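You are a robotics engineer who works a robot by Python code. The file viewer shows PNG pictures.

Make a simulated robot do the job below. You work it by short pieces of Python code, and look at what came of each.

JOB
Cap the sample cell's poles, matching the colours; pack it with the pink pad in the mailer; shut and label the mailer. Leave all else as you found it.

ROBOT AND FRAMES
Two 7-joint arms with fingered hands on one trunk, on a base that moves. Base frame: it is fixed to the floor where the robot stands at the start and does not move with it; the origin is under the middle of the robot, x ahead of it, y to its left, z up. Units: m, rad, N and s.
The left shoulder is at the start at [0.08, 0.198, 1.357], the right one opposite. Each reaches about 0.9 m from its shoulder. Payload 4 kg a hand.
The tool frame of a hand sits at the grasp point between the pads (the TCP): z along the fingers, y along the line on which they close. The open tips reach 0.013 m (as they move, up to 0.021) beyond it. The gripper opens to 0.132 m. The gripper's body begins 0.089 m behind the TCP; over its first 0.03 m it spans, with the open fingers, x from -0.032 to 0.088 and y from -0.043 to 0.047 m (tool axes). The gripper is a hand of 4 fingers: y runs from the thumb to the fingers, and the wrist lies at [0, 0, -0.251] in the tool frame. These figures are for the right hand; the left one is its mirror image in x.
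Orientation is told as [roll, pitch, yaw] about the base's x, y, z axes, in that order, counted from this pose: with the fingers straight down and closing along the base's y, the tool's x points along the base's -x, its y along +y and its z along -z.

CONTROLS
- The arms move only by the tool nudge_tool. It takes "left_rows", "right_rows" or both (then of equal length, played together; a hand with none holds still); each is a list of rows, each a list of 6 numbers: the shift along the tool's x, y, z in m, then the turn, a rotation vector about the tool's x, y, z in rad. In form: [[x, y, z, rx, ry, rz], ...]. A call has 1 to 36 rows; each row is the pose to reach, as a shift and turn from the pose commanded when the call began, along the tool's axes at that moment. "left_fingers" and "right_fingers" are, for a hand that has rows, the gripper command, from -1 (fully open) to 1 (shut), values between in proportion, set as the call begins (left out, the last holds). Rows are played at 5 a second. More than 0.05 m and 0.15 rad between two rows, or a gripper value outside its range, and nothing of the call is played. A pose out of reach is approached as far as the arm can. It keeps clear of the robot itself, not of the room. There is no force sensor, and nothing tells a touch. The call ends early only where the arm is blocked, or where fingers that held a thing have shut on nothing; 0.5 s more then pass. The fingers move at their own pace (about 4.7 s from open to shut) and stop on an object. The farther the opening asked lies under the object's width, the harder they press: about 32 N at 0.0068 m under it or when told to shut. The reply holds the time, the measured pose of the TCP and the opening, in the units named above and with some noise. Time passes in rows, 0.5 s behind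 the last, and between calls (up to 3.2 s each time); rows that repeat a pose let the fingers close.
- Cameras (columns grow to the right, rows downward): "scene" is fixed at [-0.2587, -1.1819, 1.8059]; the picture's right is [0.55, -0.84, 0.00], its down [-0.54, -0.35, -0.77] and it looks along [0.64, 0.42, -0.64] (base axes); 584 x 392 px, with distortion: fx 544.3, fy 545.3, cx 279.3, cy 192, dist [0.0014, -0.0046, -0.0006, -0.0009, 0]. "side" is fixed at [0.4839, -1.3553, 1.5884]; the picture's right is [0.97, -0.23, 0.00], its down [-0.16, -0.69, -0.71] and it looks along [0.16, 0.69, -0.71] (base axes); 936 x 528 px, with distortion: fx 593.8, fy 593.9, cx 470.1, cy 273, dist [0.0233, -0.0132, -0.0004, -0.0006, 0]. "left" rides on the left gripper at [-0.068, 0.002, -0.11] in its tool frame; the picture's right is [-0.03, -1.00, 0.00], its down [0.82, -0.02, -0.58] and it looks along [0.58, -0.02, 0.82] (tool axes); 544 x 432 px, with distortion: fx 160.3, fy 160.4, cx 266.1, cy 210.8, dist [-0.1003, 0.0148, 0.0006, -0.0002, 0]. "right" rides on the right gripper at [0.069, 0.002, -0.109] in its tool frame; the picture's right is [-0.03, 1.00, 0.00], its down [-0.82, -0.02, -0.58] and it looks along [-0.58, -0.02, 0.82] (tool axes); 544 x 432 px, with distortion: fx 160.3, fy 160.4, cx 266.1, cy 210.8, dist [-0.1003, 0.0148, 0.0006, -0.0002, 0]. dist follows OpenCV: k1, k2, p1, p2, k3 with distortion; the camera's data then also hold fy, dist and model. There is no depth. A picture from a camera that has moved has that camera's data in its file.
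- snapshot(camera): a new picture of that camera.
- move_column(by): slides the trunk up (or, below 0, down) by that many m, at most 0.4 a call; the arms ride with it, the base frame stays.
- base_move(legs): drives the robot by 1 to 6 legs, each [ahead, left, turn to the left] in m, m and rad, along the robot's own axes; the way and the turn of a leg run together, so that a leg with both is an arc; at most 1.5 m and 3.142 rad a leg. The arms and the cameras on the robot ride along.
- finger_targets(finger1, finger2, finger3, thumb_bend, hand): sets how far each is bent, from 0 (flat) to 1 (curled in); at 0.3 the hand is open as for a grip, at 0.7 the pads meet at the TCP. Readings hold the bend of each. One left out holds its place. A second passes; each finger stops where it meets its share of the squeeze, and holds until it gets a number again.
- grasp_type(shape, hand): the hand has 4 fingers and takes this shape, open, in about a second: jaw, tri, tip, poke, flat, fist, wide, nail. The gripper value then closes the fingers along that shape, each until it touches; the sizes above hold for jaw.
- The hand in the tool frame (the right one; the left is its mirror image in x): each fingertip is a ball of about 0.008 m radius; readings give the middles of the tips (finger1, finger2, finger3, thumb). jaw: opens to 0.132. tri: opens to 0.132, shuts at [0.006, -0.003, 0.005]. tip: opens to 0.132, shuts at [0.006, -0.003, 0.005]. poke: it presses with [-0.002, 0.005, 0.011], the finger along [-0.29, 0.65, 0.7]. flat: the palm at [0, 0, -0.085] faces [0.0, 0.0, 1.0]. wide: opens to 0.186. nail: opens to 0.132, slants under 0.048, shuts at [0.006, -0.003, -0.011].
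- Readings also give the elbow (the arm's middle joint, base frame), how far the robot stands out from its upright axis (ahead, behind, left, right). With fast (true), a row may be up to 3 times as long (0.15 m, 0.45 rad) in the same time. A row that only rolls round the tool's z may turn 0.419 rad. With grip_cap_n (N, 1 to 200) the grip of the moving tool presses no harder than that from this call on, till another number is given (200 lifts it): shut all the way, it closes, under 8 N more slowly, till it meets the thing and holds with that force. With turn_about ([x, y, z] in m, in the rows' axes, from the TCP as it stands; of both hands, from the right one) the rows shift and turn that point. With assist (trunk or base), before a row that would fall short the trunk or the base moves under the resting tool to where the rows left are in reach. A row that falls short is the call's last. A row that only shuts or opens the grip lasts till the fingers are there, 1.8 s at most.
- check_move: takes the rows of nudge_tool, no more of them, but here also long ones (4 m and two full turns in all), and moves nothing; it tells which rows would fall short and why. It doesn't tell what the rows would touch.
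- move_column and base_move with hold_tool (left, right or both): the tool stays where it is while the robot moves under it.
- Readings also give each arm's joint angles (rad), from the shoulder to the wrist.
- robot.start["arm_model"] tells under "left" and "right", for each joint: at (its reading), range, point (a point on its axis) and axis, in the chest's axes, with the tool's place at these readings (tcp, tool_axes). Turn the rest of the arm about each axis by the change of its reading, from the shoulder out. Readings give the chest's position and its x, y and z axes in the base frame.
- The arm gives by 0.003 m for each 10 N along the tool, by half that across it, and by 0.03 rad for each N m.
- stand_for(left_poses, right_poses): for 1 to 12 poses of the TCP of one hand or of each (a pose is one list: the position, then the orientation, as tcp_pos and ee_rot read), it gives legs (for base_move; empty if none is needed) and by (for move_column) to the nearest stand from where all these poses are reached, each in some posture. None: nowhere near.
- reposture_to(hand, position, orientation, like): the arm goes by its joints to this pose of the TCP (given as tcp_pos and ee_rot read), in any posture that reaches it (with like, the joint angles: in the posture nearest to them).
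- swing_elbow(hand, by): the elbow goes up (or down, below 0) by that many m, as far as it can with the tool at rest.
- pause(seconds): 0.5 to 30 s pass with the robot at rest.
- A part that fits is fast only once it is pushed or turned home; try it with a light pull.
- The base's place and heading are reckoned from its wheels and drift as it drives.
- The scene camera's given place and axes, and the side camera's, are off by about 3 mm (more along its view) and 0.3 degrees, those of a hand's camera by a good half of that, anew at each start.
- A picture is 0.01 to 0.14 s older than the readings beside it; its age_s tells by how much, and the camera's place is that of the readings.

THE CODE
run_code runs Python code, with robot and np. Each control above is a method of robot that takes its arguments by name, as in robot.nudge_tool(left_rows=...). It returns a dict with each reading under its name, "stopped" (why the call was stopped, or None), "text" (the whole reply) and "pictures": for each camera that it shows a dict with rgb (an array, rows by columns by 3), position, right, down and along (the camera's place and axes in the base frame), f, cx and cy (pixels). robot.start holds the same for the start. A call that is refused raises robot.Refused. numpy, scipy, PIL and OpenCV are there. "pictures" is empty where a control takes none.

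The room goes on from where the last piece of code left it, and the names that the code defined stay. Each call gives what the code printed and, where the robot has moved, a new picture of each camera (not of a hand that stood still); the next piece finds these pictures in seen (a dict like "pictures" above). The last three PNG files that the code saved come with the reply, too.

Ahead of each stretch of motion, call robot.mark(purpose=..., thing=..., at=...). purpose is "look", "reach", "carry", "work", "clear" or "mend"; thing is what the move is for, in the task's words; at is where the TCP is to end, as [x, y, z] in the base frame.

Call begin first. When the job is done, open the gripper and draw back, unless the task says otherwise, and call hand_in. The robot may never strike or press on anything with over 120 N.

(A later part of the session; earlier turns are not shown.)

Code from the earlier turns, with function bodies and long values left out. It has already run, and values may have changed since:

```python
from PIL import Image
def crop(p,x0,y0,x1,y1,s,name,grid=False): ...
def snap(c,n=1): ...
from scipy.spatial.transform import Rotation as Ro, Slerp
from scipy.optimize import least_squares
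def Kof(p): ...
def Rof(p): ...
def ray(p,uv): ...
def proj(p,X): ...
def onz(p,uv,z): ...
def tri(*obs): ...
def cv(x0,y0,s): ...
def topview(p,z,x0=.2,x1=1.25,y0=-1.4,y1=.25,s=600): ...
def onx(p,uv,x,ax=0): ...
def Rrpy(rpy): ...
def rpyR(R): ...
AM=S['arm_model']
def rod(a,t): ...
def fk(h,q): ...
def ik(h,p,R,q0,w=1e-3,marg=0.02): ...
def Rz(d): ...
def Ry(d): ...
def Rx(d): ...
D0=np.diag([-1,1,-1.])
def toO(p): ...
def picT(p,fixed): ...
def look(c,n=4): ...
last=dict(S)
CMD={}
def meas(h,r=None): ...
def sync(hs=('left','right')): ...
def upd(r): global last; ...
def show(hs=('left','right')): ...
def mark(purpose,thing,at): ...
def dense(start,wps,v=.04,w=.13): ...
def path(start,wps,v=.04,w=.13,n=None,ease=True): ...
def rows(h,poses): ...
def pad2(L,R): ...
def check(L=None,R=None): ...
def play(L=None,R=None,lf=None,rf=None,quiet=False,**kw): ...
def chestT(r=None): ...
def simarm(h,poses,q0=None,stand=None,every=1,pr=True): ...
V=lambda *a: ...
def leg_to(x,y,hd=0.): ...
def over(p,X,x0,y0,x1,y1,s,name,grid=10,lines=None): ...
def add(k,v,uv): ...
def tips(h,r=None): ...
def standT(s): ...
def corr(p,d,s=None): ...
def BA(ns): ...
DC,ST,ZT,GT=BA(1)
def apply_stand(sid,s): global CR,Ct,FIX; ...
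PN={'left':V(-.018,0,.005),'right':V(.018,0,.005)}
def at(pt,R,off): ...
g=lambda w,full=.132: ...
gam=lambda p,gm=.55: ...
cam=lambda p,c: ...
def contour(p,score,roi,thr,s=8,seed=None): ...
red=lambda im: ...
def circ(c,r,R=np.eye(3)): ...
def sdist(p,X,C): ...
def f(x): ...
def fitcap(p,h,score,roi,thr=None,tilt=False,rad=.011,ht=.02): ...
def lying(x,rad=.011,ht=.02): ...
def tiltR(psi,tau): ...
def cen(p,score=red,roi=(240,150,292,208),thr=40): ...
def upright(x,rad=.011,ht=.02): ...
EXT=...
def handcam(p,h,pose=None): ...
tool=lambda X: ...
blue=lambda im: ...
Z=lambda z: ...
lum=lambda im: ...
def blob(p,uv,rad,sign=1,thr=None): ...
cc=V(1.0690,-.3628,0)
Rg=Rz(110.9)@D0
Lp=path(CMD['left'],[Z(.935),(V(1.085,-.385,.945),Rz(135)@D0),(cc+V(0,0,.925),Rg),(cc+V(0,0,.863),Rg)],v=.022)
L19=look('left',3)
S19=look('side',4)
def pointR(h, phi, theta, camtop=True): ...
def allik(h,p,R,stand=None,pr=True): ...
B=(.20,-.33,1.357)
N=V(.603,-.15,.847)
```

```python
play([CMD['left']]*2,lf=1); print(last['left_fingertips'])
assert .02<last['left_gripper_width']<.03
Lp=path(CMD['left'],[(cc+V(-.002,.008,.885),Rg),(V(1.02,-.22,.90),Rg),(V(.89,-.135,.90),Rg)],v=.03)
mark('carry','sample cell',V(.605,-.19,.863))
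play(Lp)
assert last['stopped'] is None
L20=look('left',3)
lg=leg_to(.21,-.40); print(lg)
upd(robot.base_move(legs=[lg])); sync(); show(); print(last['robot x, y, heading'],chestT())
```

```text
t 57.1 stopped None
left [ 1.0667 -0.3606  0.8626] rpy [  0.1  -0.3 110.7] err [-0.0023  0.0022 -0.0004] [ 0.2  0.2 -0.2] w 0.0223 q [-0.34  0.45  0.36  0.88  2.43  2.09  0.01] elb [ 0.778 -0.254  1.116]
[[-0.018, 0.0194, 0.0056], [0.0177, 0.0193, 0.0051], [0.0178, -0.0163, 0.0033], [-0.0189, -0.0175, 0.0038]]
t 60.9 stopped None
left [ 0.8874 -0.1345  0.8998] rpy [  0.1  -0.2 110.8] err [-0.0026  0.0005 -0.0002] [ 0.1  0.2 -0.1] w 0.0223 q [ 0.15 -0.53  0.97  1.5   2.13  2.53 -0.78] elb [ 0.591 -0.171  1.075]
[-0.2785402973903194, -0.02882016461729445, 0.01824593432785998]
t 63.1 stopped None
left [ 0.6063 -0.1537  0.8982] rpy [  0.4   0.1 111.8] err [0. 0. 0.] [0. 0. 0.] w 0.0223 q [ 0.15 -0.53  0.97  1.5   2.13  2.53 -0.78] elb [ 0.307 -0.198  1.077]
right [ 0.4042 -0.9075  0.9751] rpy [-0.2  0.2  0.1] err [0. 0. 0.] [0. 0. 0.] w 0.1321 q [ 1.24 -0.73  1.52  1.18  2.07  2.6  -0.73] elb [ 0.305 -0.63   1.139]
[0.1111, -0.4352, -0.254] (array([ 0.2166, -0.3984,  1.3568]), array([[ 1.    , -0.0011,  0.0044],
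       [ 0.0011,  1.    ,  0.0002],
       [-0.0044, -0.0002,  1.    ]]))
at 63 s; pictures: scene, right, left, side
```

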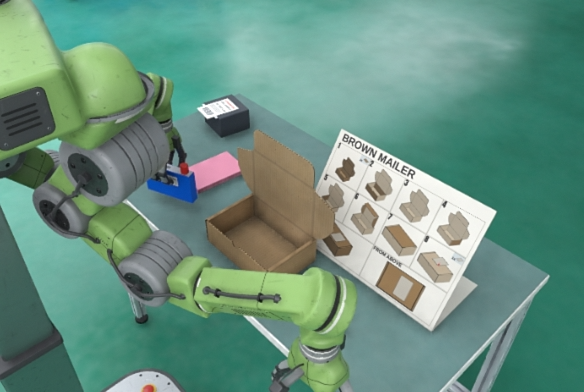

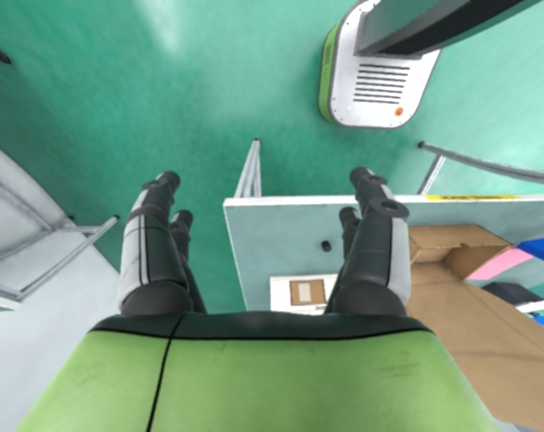

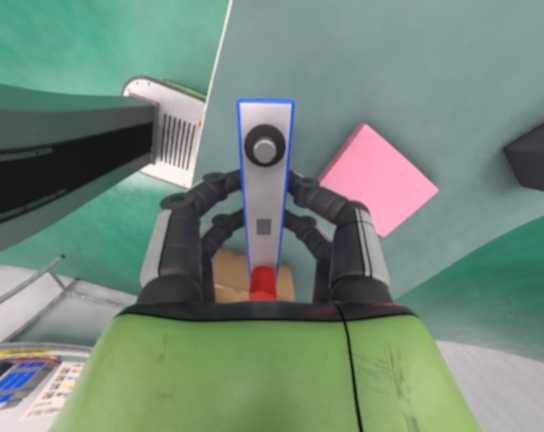

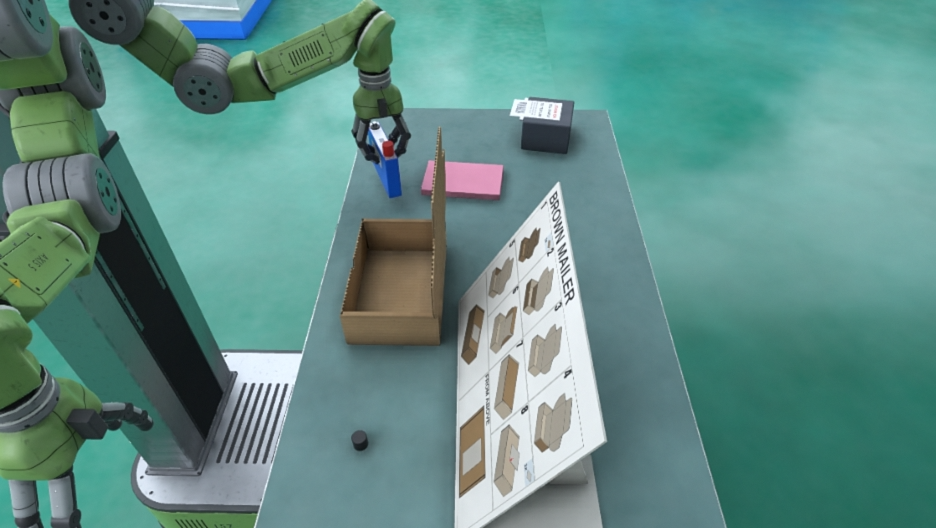

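```python
L21=handcam(look('left'),'left');R21=handcam(look('right'),'right');S21=cam(look('side'),'side');C21=cam(look('scene'),'scene')
over(L21,list(GT.values()),190,90,544,310,4,'a.png')
over(R21,list(GT.values()),210,180,544,320,4,'b.png')
Image.fromarray(np.zeros((4,4,3),np.uint8)).save('t.png')
P_,R_=meas('left')
def boxlines(c,R,hx):
    cs=np.array([[a,b,d] for d in(-1,1) for a,b in((-1,-1),(1,-1),(1,1),(-1,1))])*hx@R.T+c
    return [cs[[0,1,2,3,0]],cs[[4,5,6,7,4]]]+[cs[[i,i+4]] for i in range(4)]
ln=boxlines(P_+R_@V(.002,0,.017),R_,V(.074,.013,.045))
over(S21,list(tips('left')),340,100,430,210,6,'t1.png',lines=ln); over(C21,list(tips('left')),125,120,215,230,6,'t2.png',lines=ln)
def join(fs,name):
    ims=[np.array(Image.open(f)) for f in fs]; H=max(i.shape[0] for i in ims)
    Image.fromarray(np.hstack([np.pad(i,((0,H-i.shape[0]),(0,4),(0,0))) for i in ims])).save(name)
    import os
    for f in fs: os.remove(f)
join(['t1.png','t2.png'],'c.png'); import os; os.remove('t.png')
```

```text
at 63 s; pictures: a.png, b.png, c.png
```

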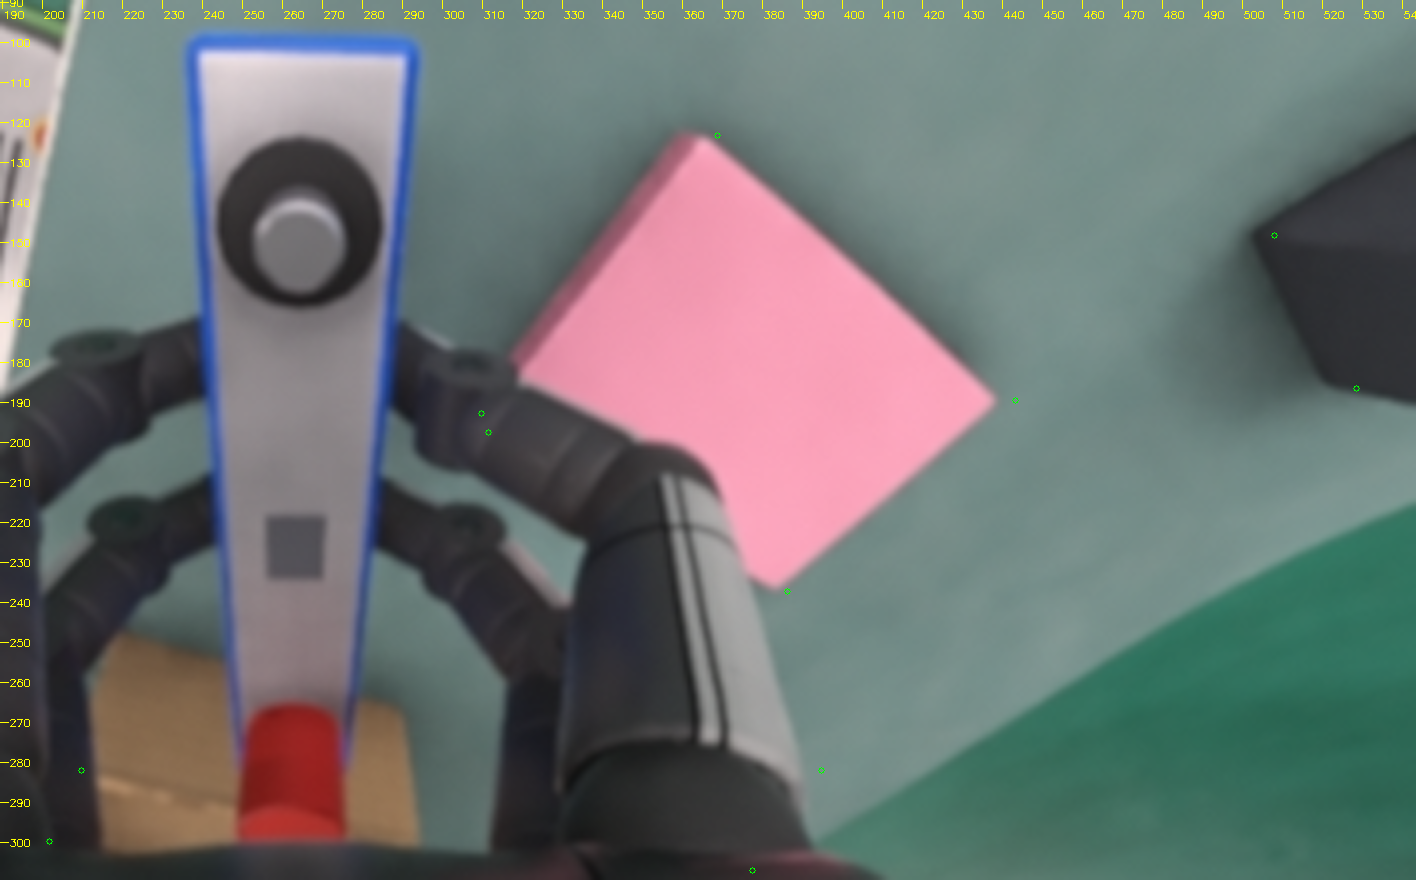

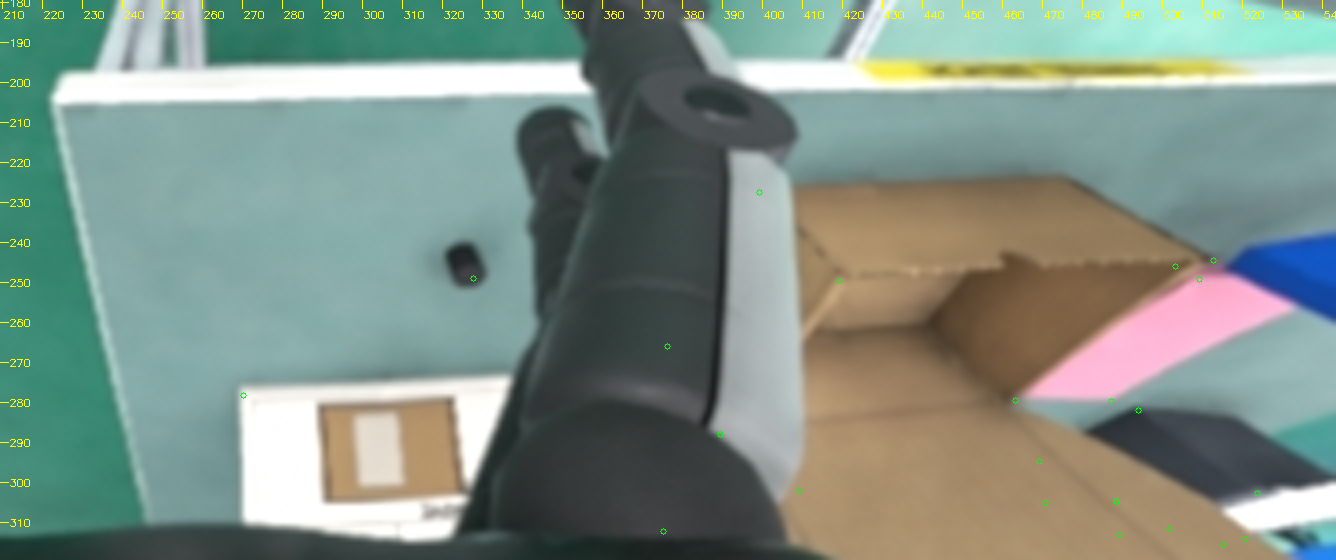

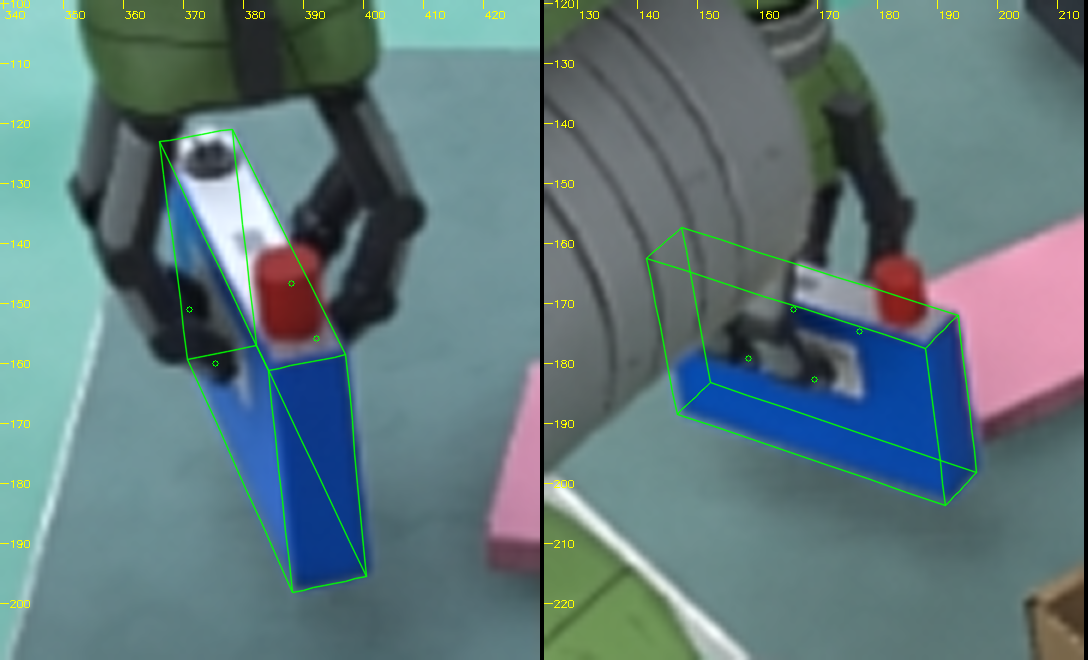

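```python
a=cv(190,90,4); b=cv(210,180,4)
ob=[(L21,'pad_FL',a(703,137)),(L21,'pad_BL',a(997,401)),(L21,'pad_BR',a(776,589)),(L21,'prn_bot_FR',a(1250,233)),(L21,'prn_bot_BR',a(1322,383)),(R21,'blacktop',b(468,274)),(R21,'box_FRt',b(838,277)),(R21,'cardBR',b(240,388))]
s=least_squares(lambda x:np.concatenate([proj(corr(p,np.zeros(6),x),GT[k]-V(0,0,.002))-uv for p,k,uv in ob]),np.zeros(3)); print(s.x,s.fun.round(1))
apply_stand(2,s.x)
Rg=Rz(111)@D0; oR=PN['right']
Lp=path(CMD['left'],[(V(.606,-.185,.882),Rg),(V(.605,-.19,.867),Rg)],v=.012)+[(V(.605,-.19,z),Rg) for z in(.865,.8635,.862)]
bc=GT['blacktop']
Rp=path(CMD['right'],[at((bc[0]-.02,bc[1]-.012,.90),D0,oR),at((bc[0],bc[1],.85),D0,oR)],v=.024)
check(Lp,Rp)
mark('carry','sample cell',Lp[-1][0])
play(Lp,Rp,rf=g(.038))
R22=handcam(look('right',6),'right')
over(R22,list(tips('right'))+[bc],200,120,330,240,8,'a.png')
```

```text
[0.0039 0.0025 0.0008] [-1.4 -0.   0.6 -0.3 -0.4  0.2 -0.1  1.1  2.3  1.4  0.3 -0.6 -0.4 -1.1 -0.1  0.3]
16 rows: every row is in reach
left fingertips at the last pose, as now bent (base frame): [[0.513, -0.316, 0.859], [0.517, -0.352, 0.859], [0.553, -0.348, 0.861], [0.549, -0.311, 0.861]]
right fingertips at the last pose, as now bent (base frame): [[0.443, -0.82, 0.852], [0.478, -0.83, 0.852], [0.441, -0.973, 0.852], [0.406, -0.964, 0.852]]
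t 67.4 stopped None
left [ 0.6034 -0.1915  0.8649] rpy [ -0.2   0.  111.1] err [-0.0016 -0.0015  0.0029] [ 0.1 -0.2  0.1] w 0.0228 q [ 0.02 -0.5   0.81  1.57  2.23  2.4  -0.57] elb [ 0.299 -0.2    1.057]
right [ 0.6561 -0.759   0.8568] rpy [-0.1 -0.4  0.1] err [-0.0024  0.0014  0.0018] [-0.1 -0.4  0.1] w 0.039 q [ 0.44 -0.24  0.87  1.17  2.34  2.25  0.33] elb [ 0.378 -0.631  1.075]
at 67 s; pictures: scene, right, left, side, a.png
```

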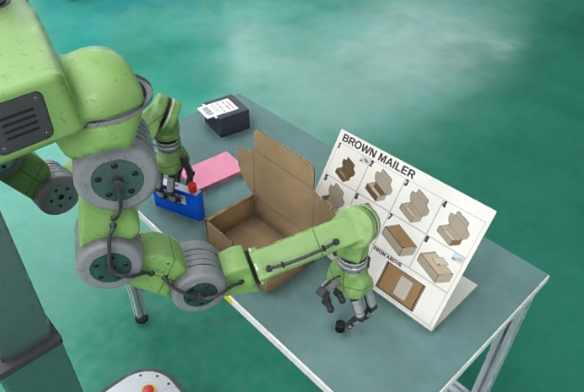

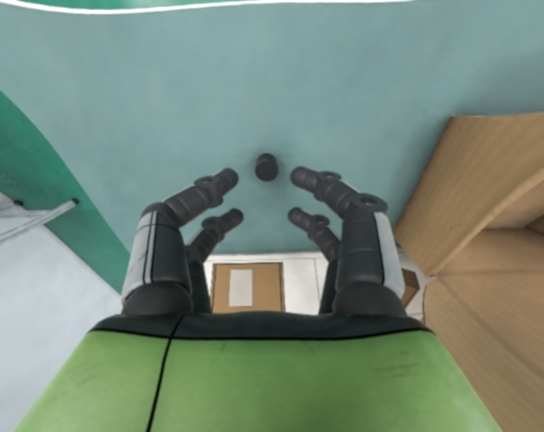

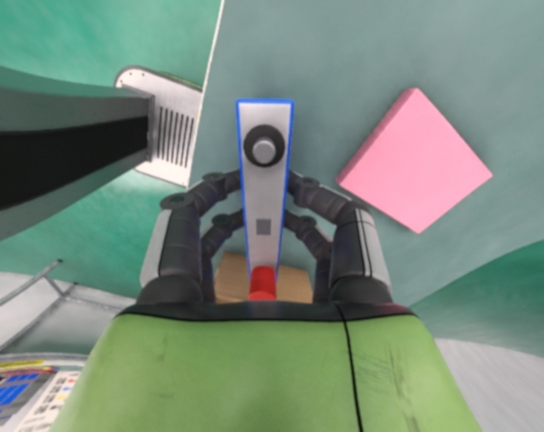

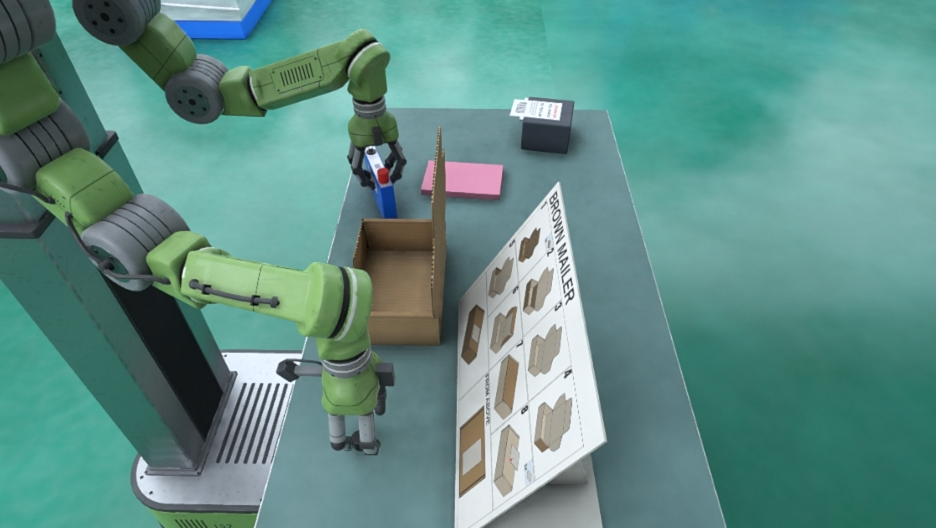

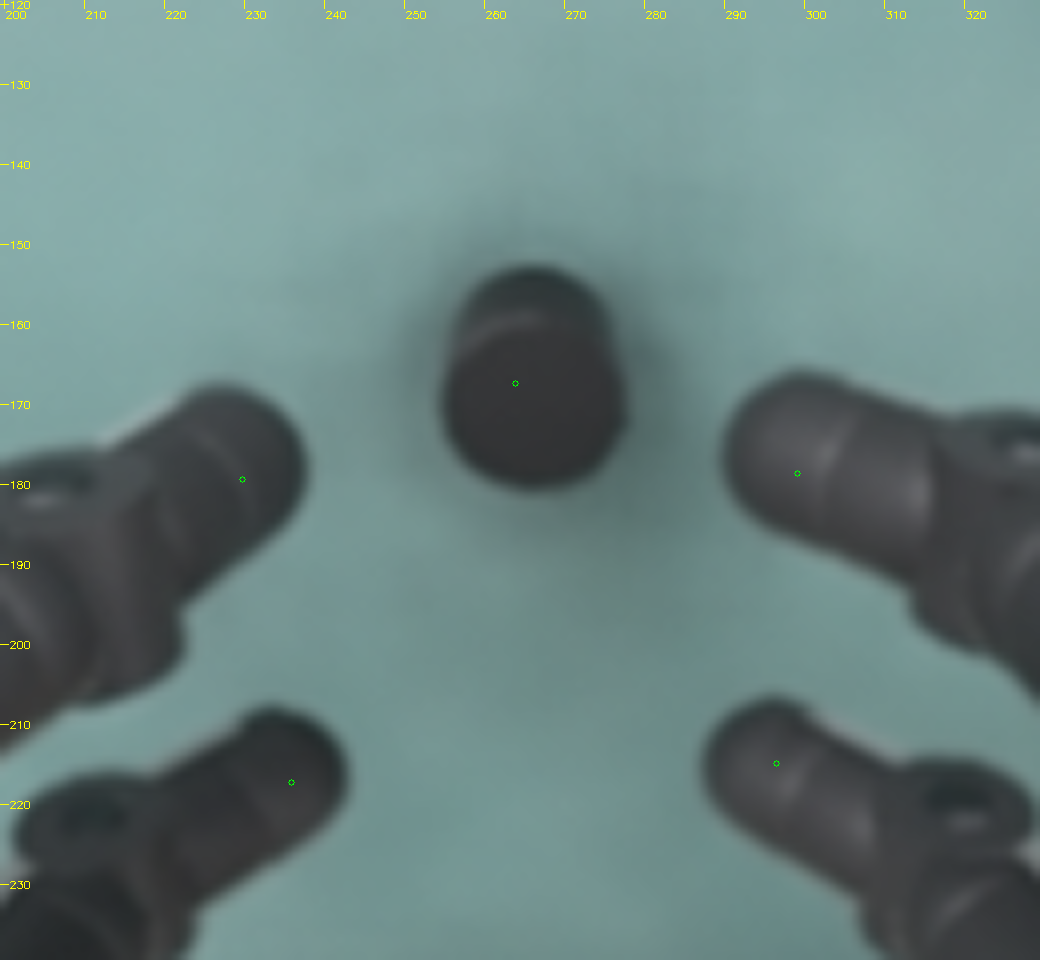

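```python
EXT['right']=(V(.0675,.0023,-.109),EXT['right'][1])
p=handcam(R22,'right',CMD['right']); a=cv(200,120,8)
bc=onz(p,a(535,403),.8205); print(bc,np.linalg.norm(onz(p,a(442,403),.8205)-onz(p,a(628,403),.8205)))
Rp=path(CMD['right'],[at((bc[0],bc[1],.835),D0,oR),at((bc[0],bc[1],.8135),D0,oR)],v=.009)
mark('reach','black cap',Rp[-1][0])
play([CMD['left']]*len(Rp),Rp,lf=g(.06))
R23=handcam(look('right',6),'right',CMD['right'])
over(gam(R23,.7),[CMD['right'][0]+D0@(oR+V(0,y,0)) for y in(-.026,0,.026)],210,140,320,240,9,'a.png',lines=[upright(bc)[:48],upright(bc)[48:]])
over(gam(cam(look('side'),'side'),.7),list(tips('right')),320,410,400,480,10,'b.png')
```

```text
[ 0.6459 -0.7593  0.8205] 0.021742303297520204
t 69.3 stopped None
left [ 0.6028 -0.1935  0.8646] rpy [ -0.3   0.1 111.1] err [-0.0022 -0.0035  0.0026] [-0.  -0.3  0.1] w 0.0601 q [ 0.02 -0.5   0.81  1.57  2.23  2.4  -0.56] elb [ 0.299 -0.2    1.057]
right [ 0.6601 -0.7578  0.8204] rpy [-0.1 -0.4  0.1] err [-0.0038  0.0015  0.0019] [-0.1 -0.4  0.1] w 0.039 q [ 0.43 -0.18  0.75  1.14  2.42  2.11  0.42] elb [ 0.377 -0.632  1.067]
at 69 s; pictures: scene, right, left, side, a.png, b.png
```

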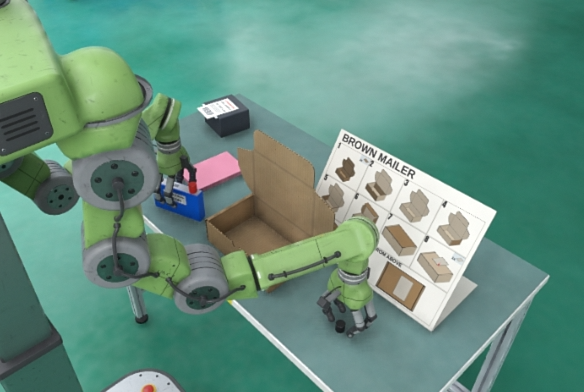

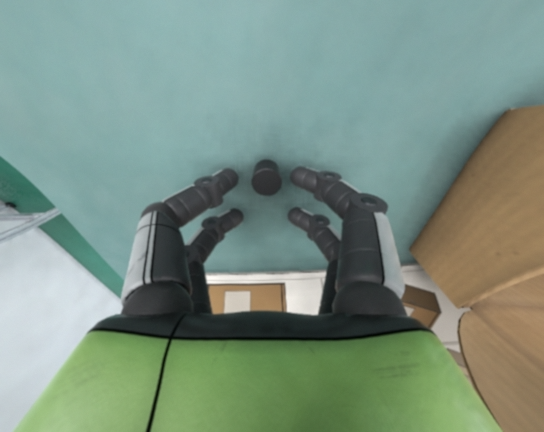

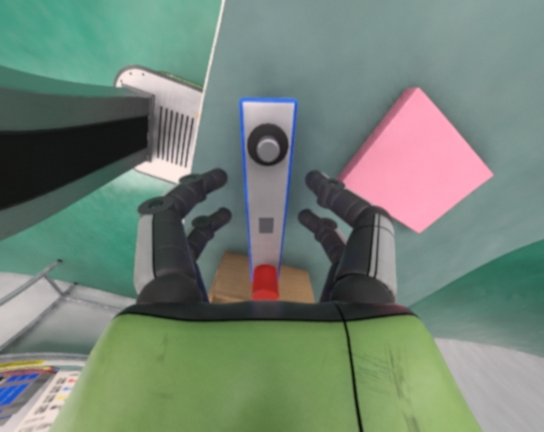

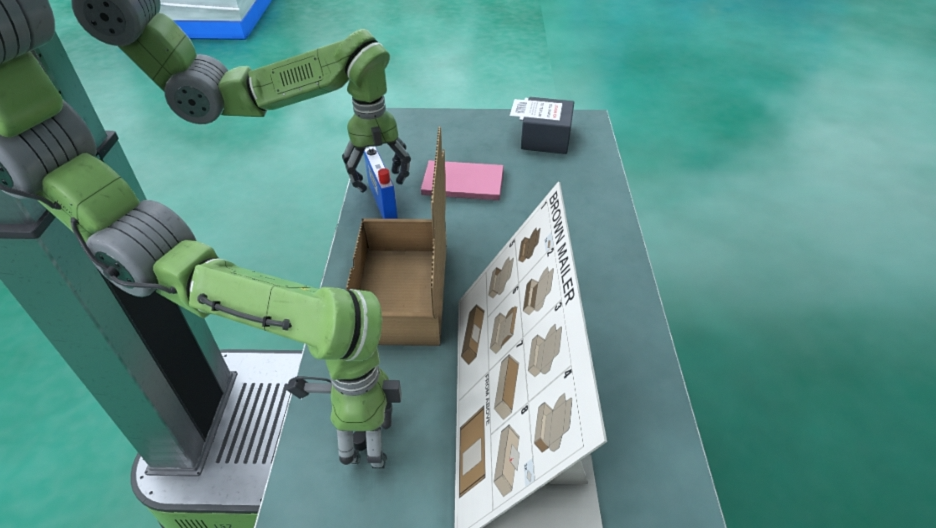

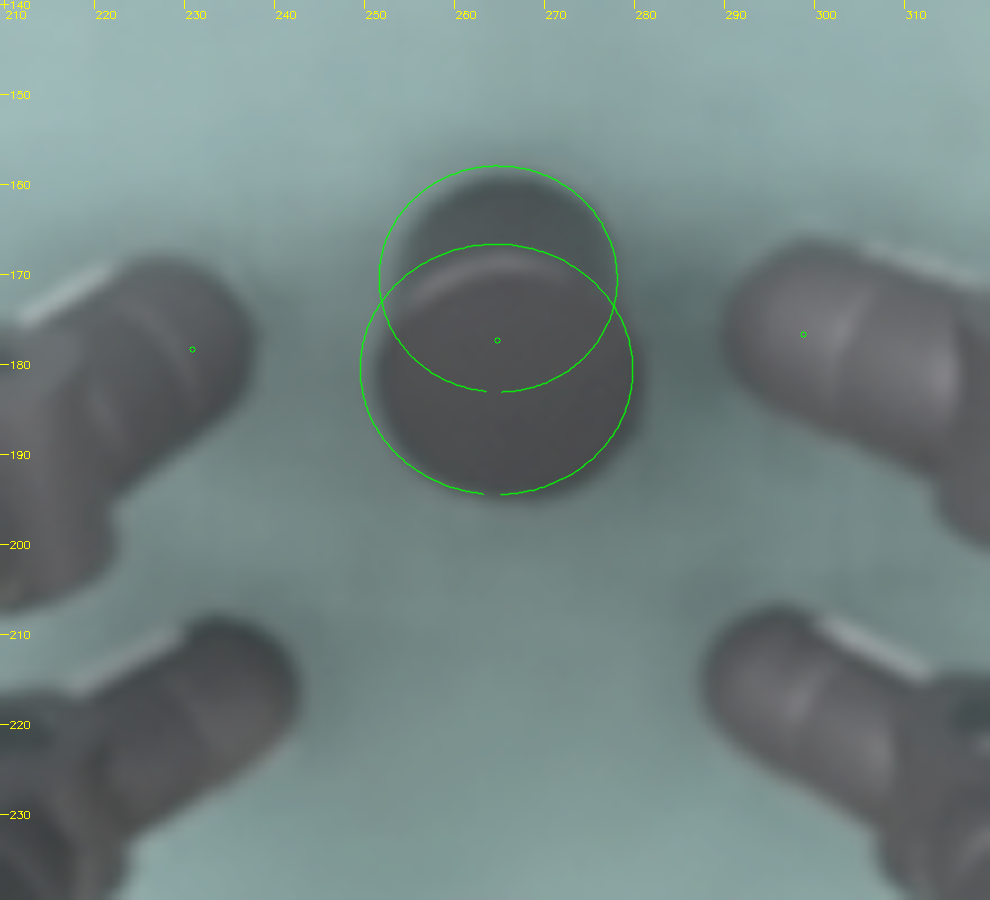

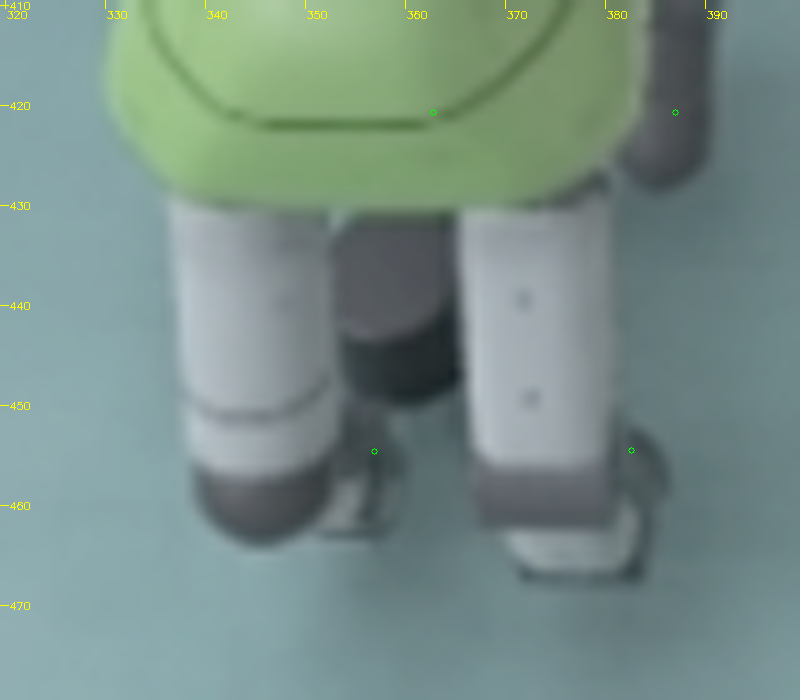

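```python
def rebias(h,dp,dr):
    CMD[h]=(CMD[h][0]+V(*dp),Ro.from_rotvec(np.radians(dr)).as_matrix()@CMD[h][1])
rebias('right',(-.003,.0015,.0019),(-.1,-.4,.1)); rebias('left',(-.002,-.0025,.0026),(0,-.25,.1))
p=handcam(R23,'right',CMD['right']); a=cv(210,140,9)
bc=onz(p,a(510,378),.8207); print(bc, CMD['right'][0]+CMD['right'][1]@oR)
L23=handcam(look('left',4),'left',CMD['left'])
crop(L23,220,70,510,250,5,'a.png',10)
Gp=at((bc[0],bc[1],.8135),D0,oR)
pl,Rl=CMD['left']
Lp=path(CMD['left'],[(pl+V(0,0,.07),Rl),(V(.66,-.09,.96),Rz(105)@D0),(V(.74,.08,.96),Rz(90)@D0)],v=.035)
check(Lp)
play(R=[Gp])
play(Lp,[Gp],rf=1,lf=-1,grip_cap_n=6); print(last['right_fingertips'])
R24=handcam(look('right',4),'right',CMD['right'])
over(gam(R24,.7),[CMD['right'][0]+D0@(oR+V(0,y,0)) for y in(-.017,0,.017)],210,140,320,240,9,'b.png',lines=[upright(bc)[:48],upright(bc)[48:]])
```

```text
[ 0.644  -0.7567  0.8207] [ 0.643  -0.7578  0.8153]
13 rows: every row is in reach
left fingertips at the last pose, as now bent (base frame): [[0.704, -0.076, 0.955], [0.694, -0.111, 0.955], [0.768, -0.13, 0.955], [0.777, -0.094, 0.955]]
t 69.9 stopped None
right [ 0.6638 -0.7569  0.8172] rpy [0.3 0.2 0.1] err [ 0.0019 -0.0002 -0.0013] [0.3 0.2 0.1] w 0.039 q [ 0.42 -0.16  0.74  1.12  2.43  2.1   0.43] elb [ 0.384 -0.631  1.068]
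t 73.1 stopped None
left [0.7411 0.0829 0.9593] rpy [ 0.1 -0.1 90.1] err [ 0.0011  0.0029 -0.0007] [0.1 0.1 0.1] w 0.1318 q [ 0.56  0.31  0.89  0.62  2.31  2.29 -1.4 ] elb [ 0.485 -0.08   1.172]
right [ 0.6622 -0.756   0.8184] rpy [0.3 0.1 0.1] err [ 0.0003  0.0007 -0.0001] [0.3 0.1 0.1] w 0.0119 q [ 0.42 -0.1   0.6   1.22  2.42  2.13  0.42] elb [ 0.381 -0.634  1.06 ]
[[0.0185, 0.0163, 0.0049], [-0.0179, 0.0063, 0.006], [-0.0182, -0.0059, 0.0051], [0.018, -0.0172, 0.0051]]
at 73 s; pictures: scene, right, left, side, a.png, b.png
```

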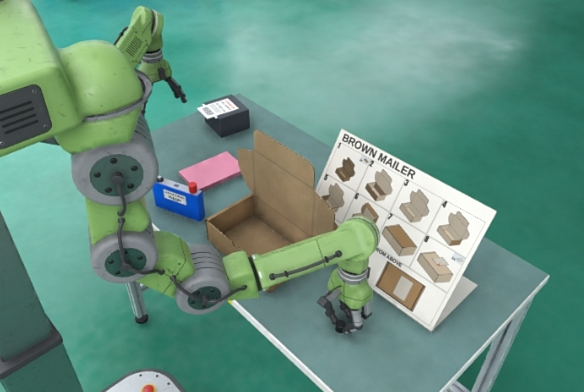

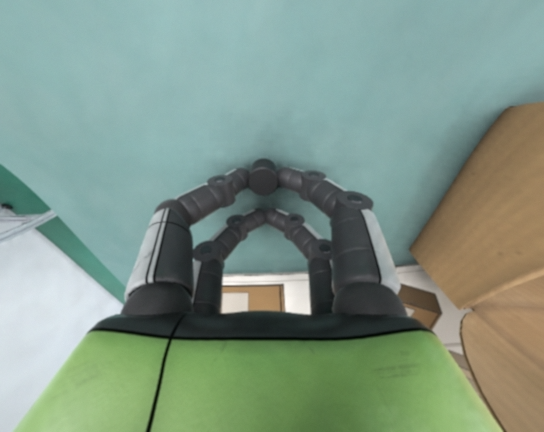

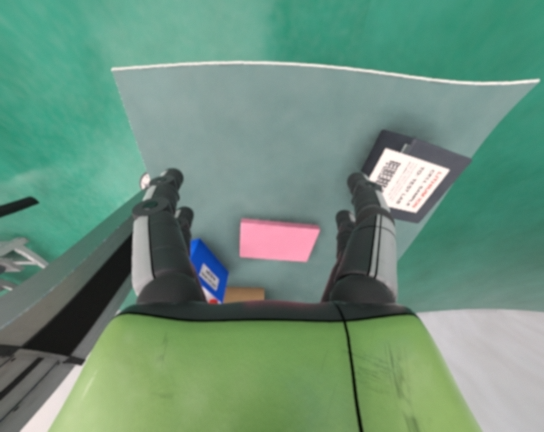

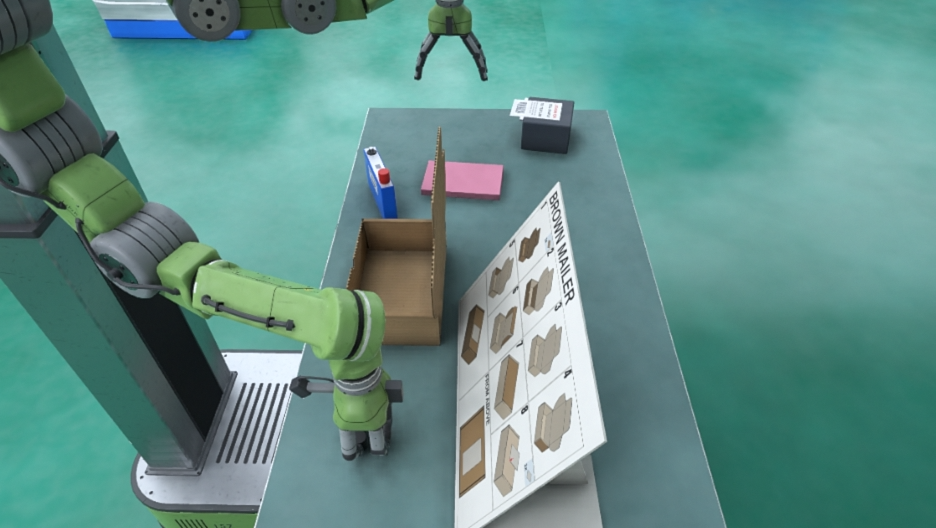

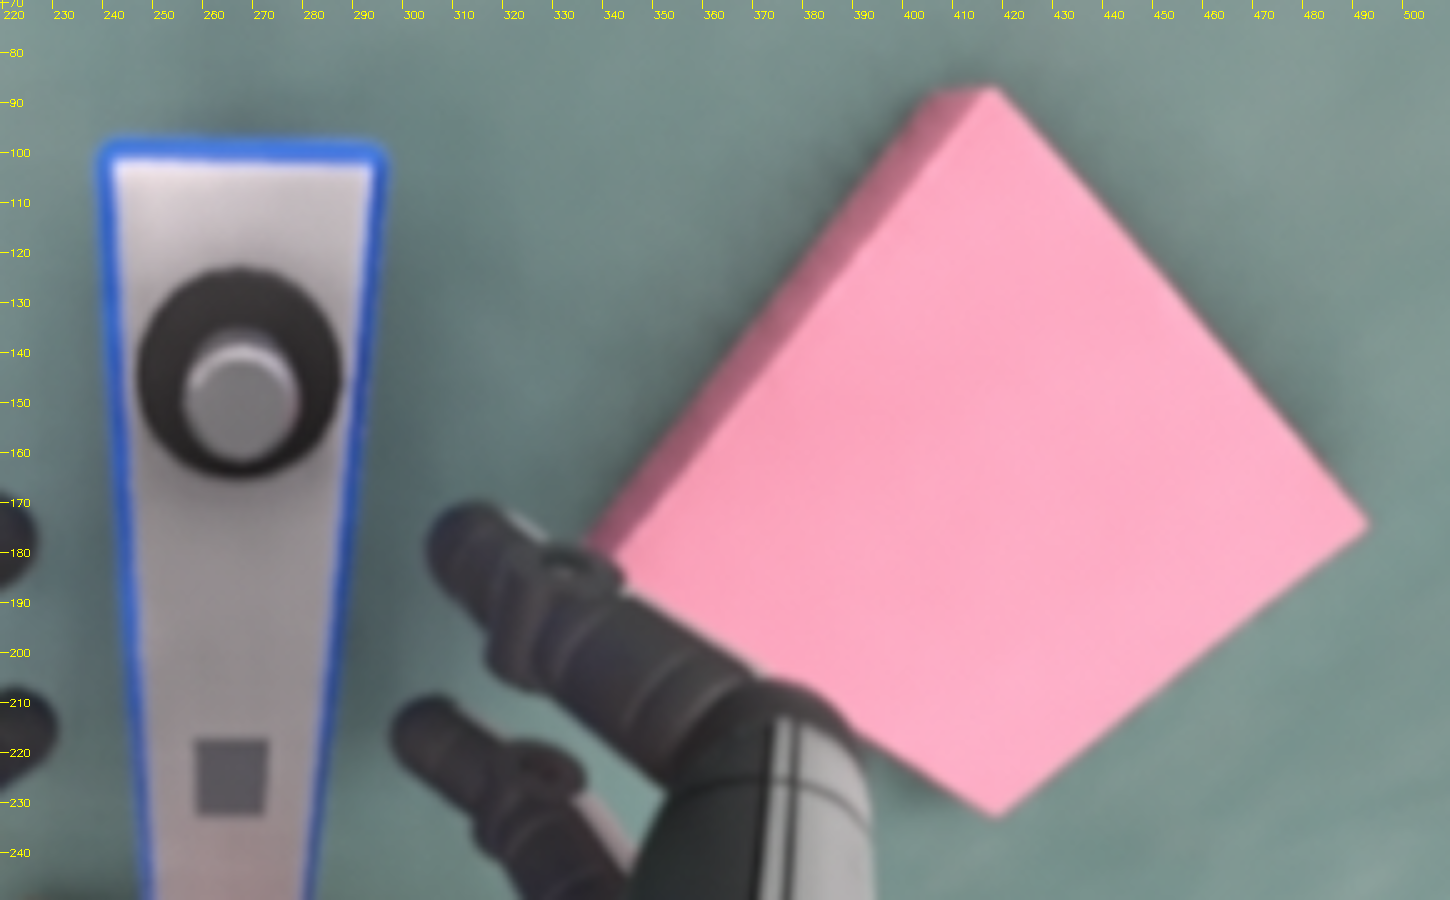

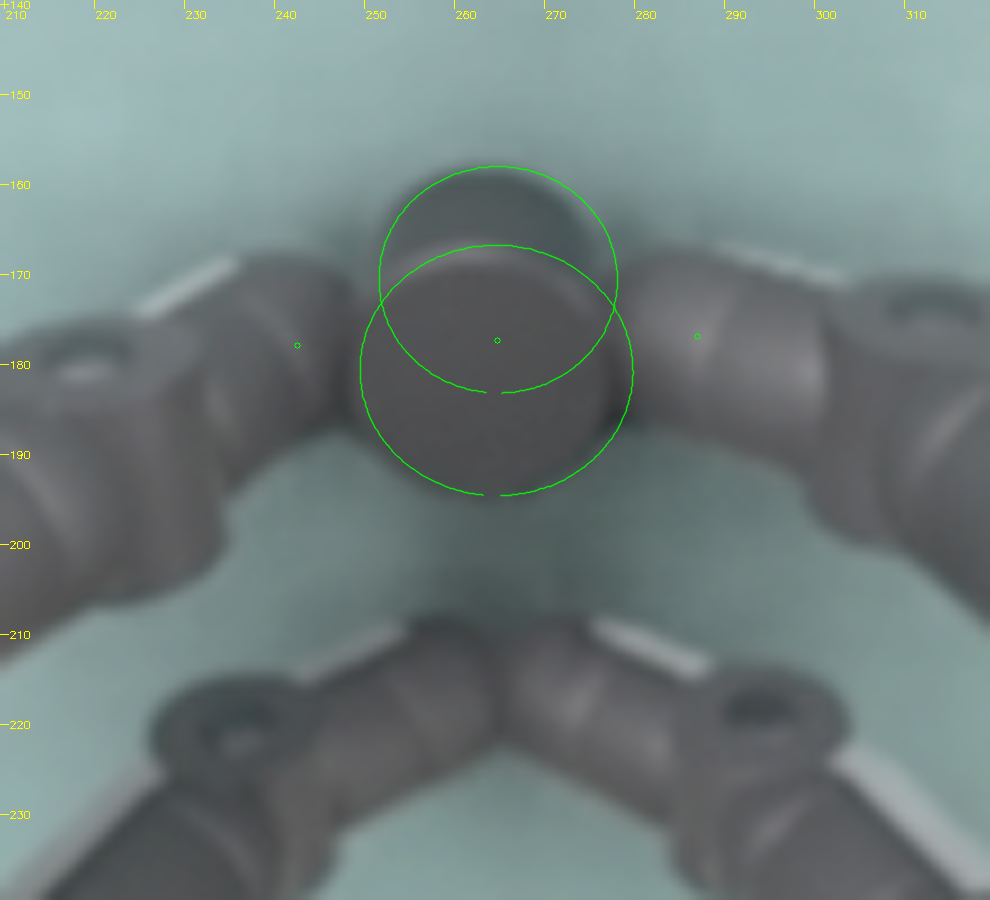

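```python
rebias('right',(0,0,0),(.25,.1,.1))
a=cv(220,70,5); pB=onz(L23,a(241,403),.901); print(pB, onz(L23,a(231,777),.891))
for n,uv in dict(FL=(992,85),BL=(1372,524),BR=(996,820)).items(): print(n,onz(L23,a(*uv),.8135))
p0,R0=CMD['right']; Rk=Rz(105)@D0
Rp=[(p0+V(0,0,z),R0) for z in(.004,.012)]
Rp+=path(Rp[-1],[at((.62,-.72,.885),Rz(5)@D0,oR),at((.585,-.60,.92),Rz(25)@D0,oR),at((.575,-.33,.95),Rz(72)@D0,oR),at((pB[0],pB[1],.958),Rk,oR)],v=.033)
Lp=path(CMD['left'],[(V(.62,.235,.95),Rz(90)@D0)],v=.025)
check(Lp,Rp+[at((pB[0],pB[1],.895),Rk,oR)])
mark('carry','black cap',Rp[-1][0])
play(Lp,Rp); print(last['right_fingertips'])
R25=handcam(look('right',8),'right',CMD['right']);S25=cam(look('side',6),'side')
over(R25,[pB],190,0,350,220,5,'a.png')
crop(gam(R25,.75),232,130,297,200,14,'b.png',10)
over(S25,list(tips('right'))+[pB],330,100,420,220,8,'c.png')
```

```text
[ 0.5846 -0.1468  0.901 ] [ 0.6038 -0.1956  0.891 ]
FL [ 0.693  -0.0602  0.8135]
BL [ 0.8624 -0.0748  0.8135]
BR [ 0.8544 -0.185   0.8135]
26 rows: every row is in reach
left fingertips at the last pose, as now bent (base frame): [[0.592, 0.113, 0.944], [0.583, 0.079, 0.945], [0.726, 0.041, 0.944], [0.735, 0.077, 0.944]]
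right fingertips at the last pose, as now bent (base frame): [[0.514, -0.287, 0.894], [0.524, -0.25, 0.894], [0.536, -0.25, 0.894], [0.547, -0.286, 0.894]]
t 79.1 stopped None
left [0.6211 0.2366 0.9514] rpy [ 0.2  0.  89.8] err [0.0011 0.0016 0.0014] [ 0.   0.2 -0.2] w 0.1318 q [ 0.92  0.39  0.83  0.54  2.37  2.19 -1.7 ] elb [ 0.434 -0.014  1.182]
right [ 0.5832 -0.1306  0.9621] rpy [ -0.2   0.2 104.6] err [ 0.0033 -0.0013 -0.0009] [-0.1 -0.2 -0.4] w 0.0119 q [-1.02  0.46  0.63  0.77  2.26  2.36 -0.12] elb [ 0.418 -0.391  1.165]
[[0.0185, 0.0163, 0.0049], [-0.0179, 0.0063, 0.006], [-0.0182, -0.0059, 0.0051], [0.018, -0.0172, 0.0051]]
at 79 s; pictures: scene, right, left, side, a.png, b.png, c.png
```

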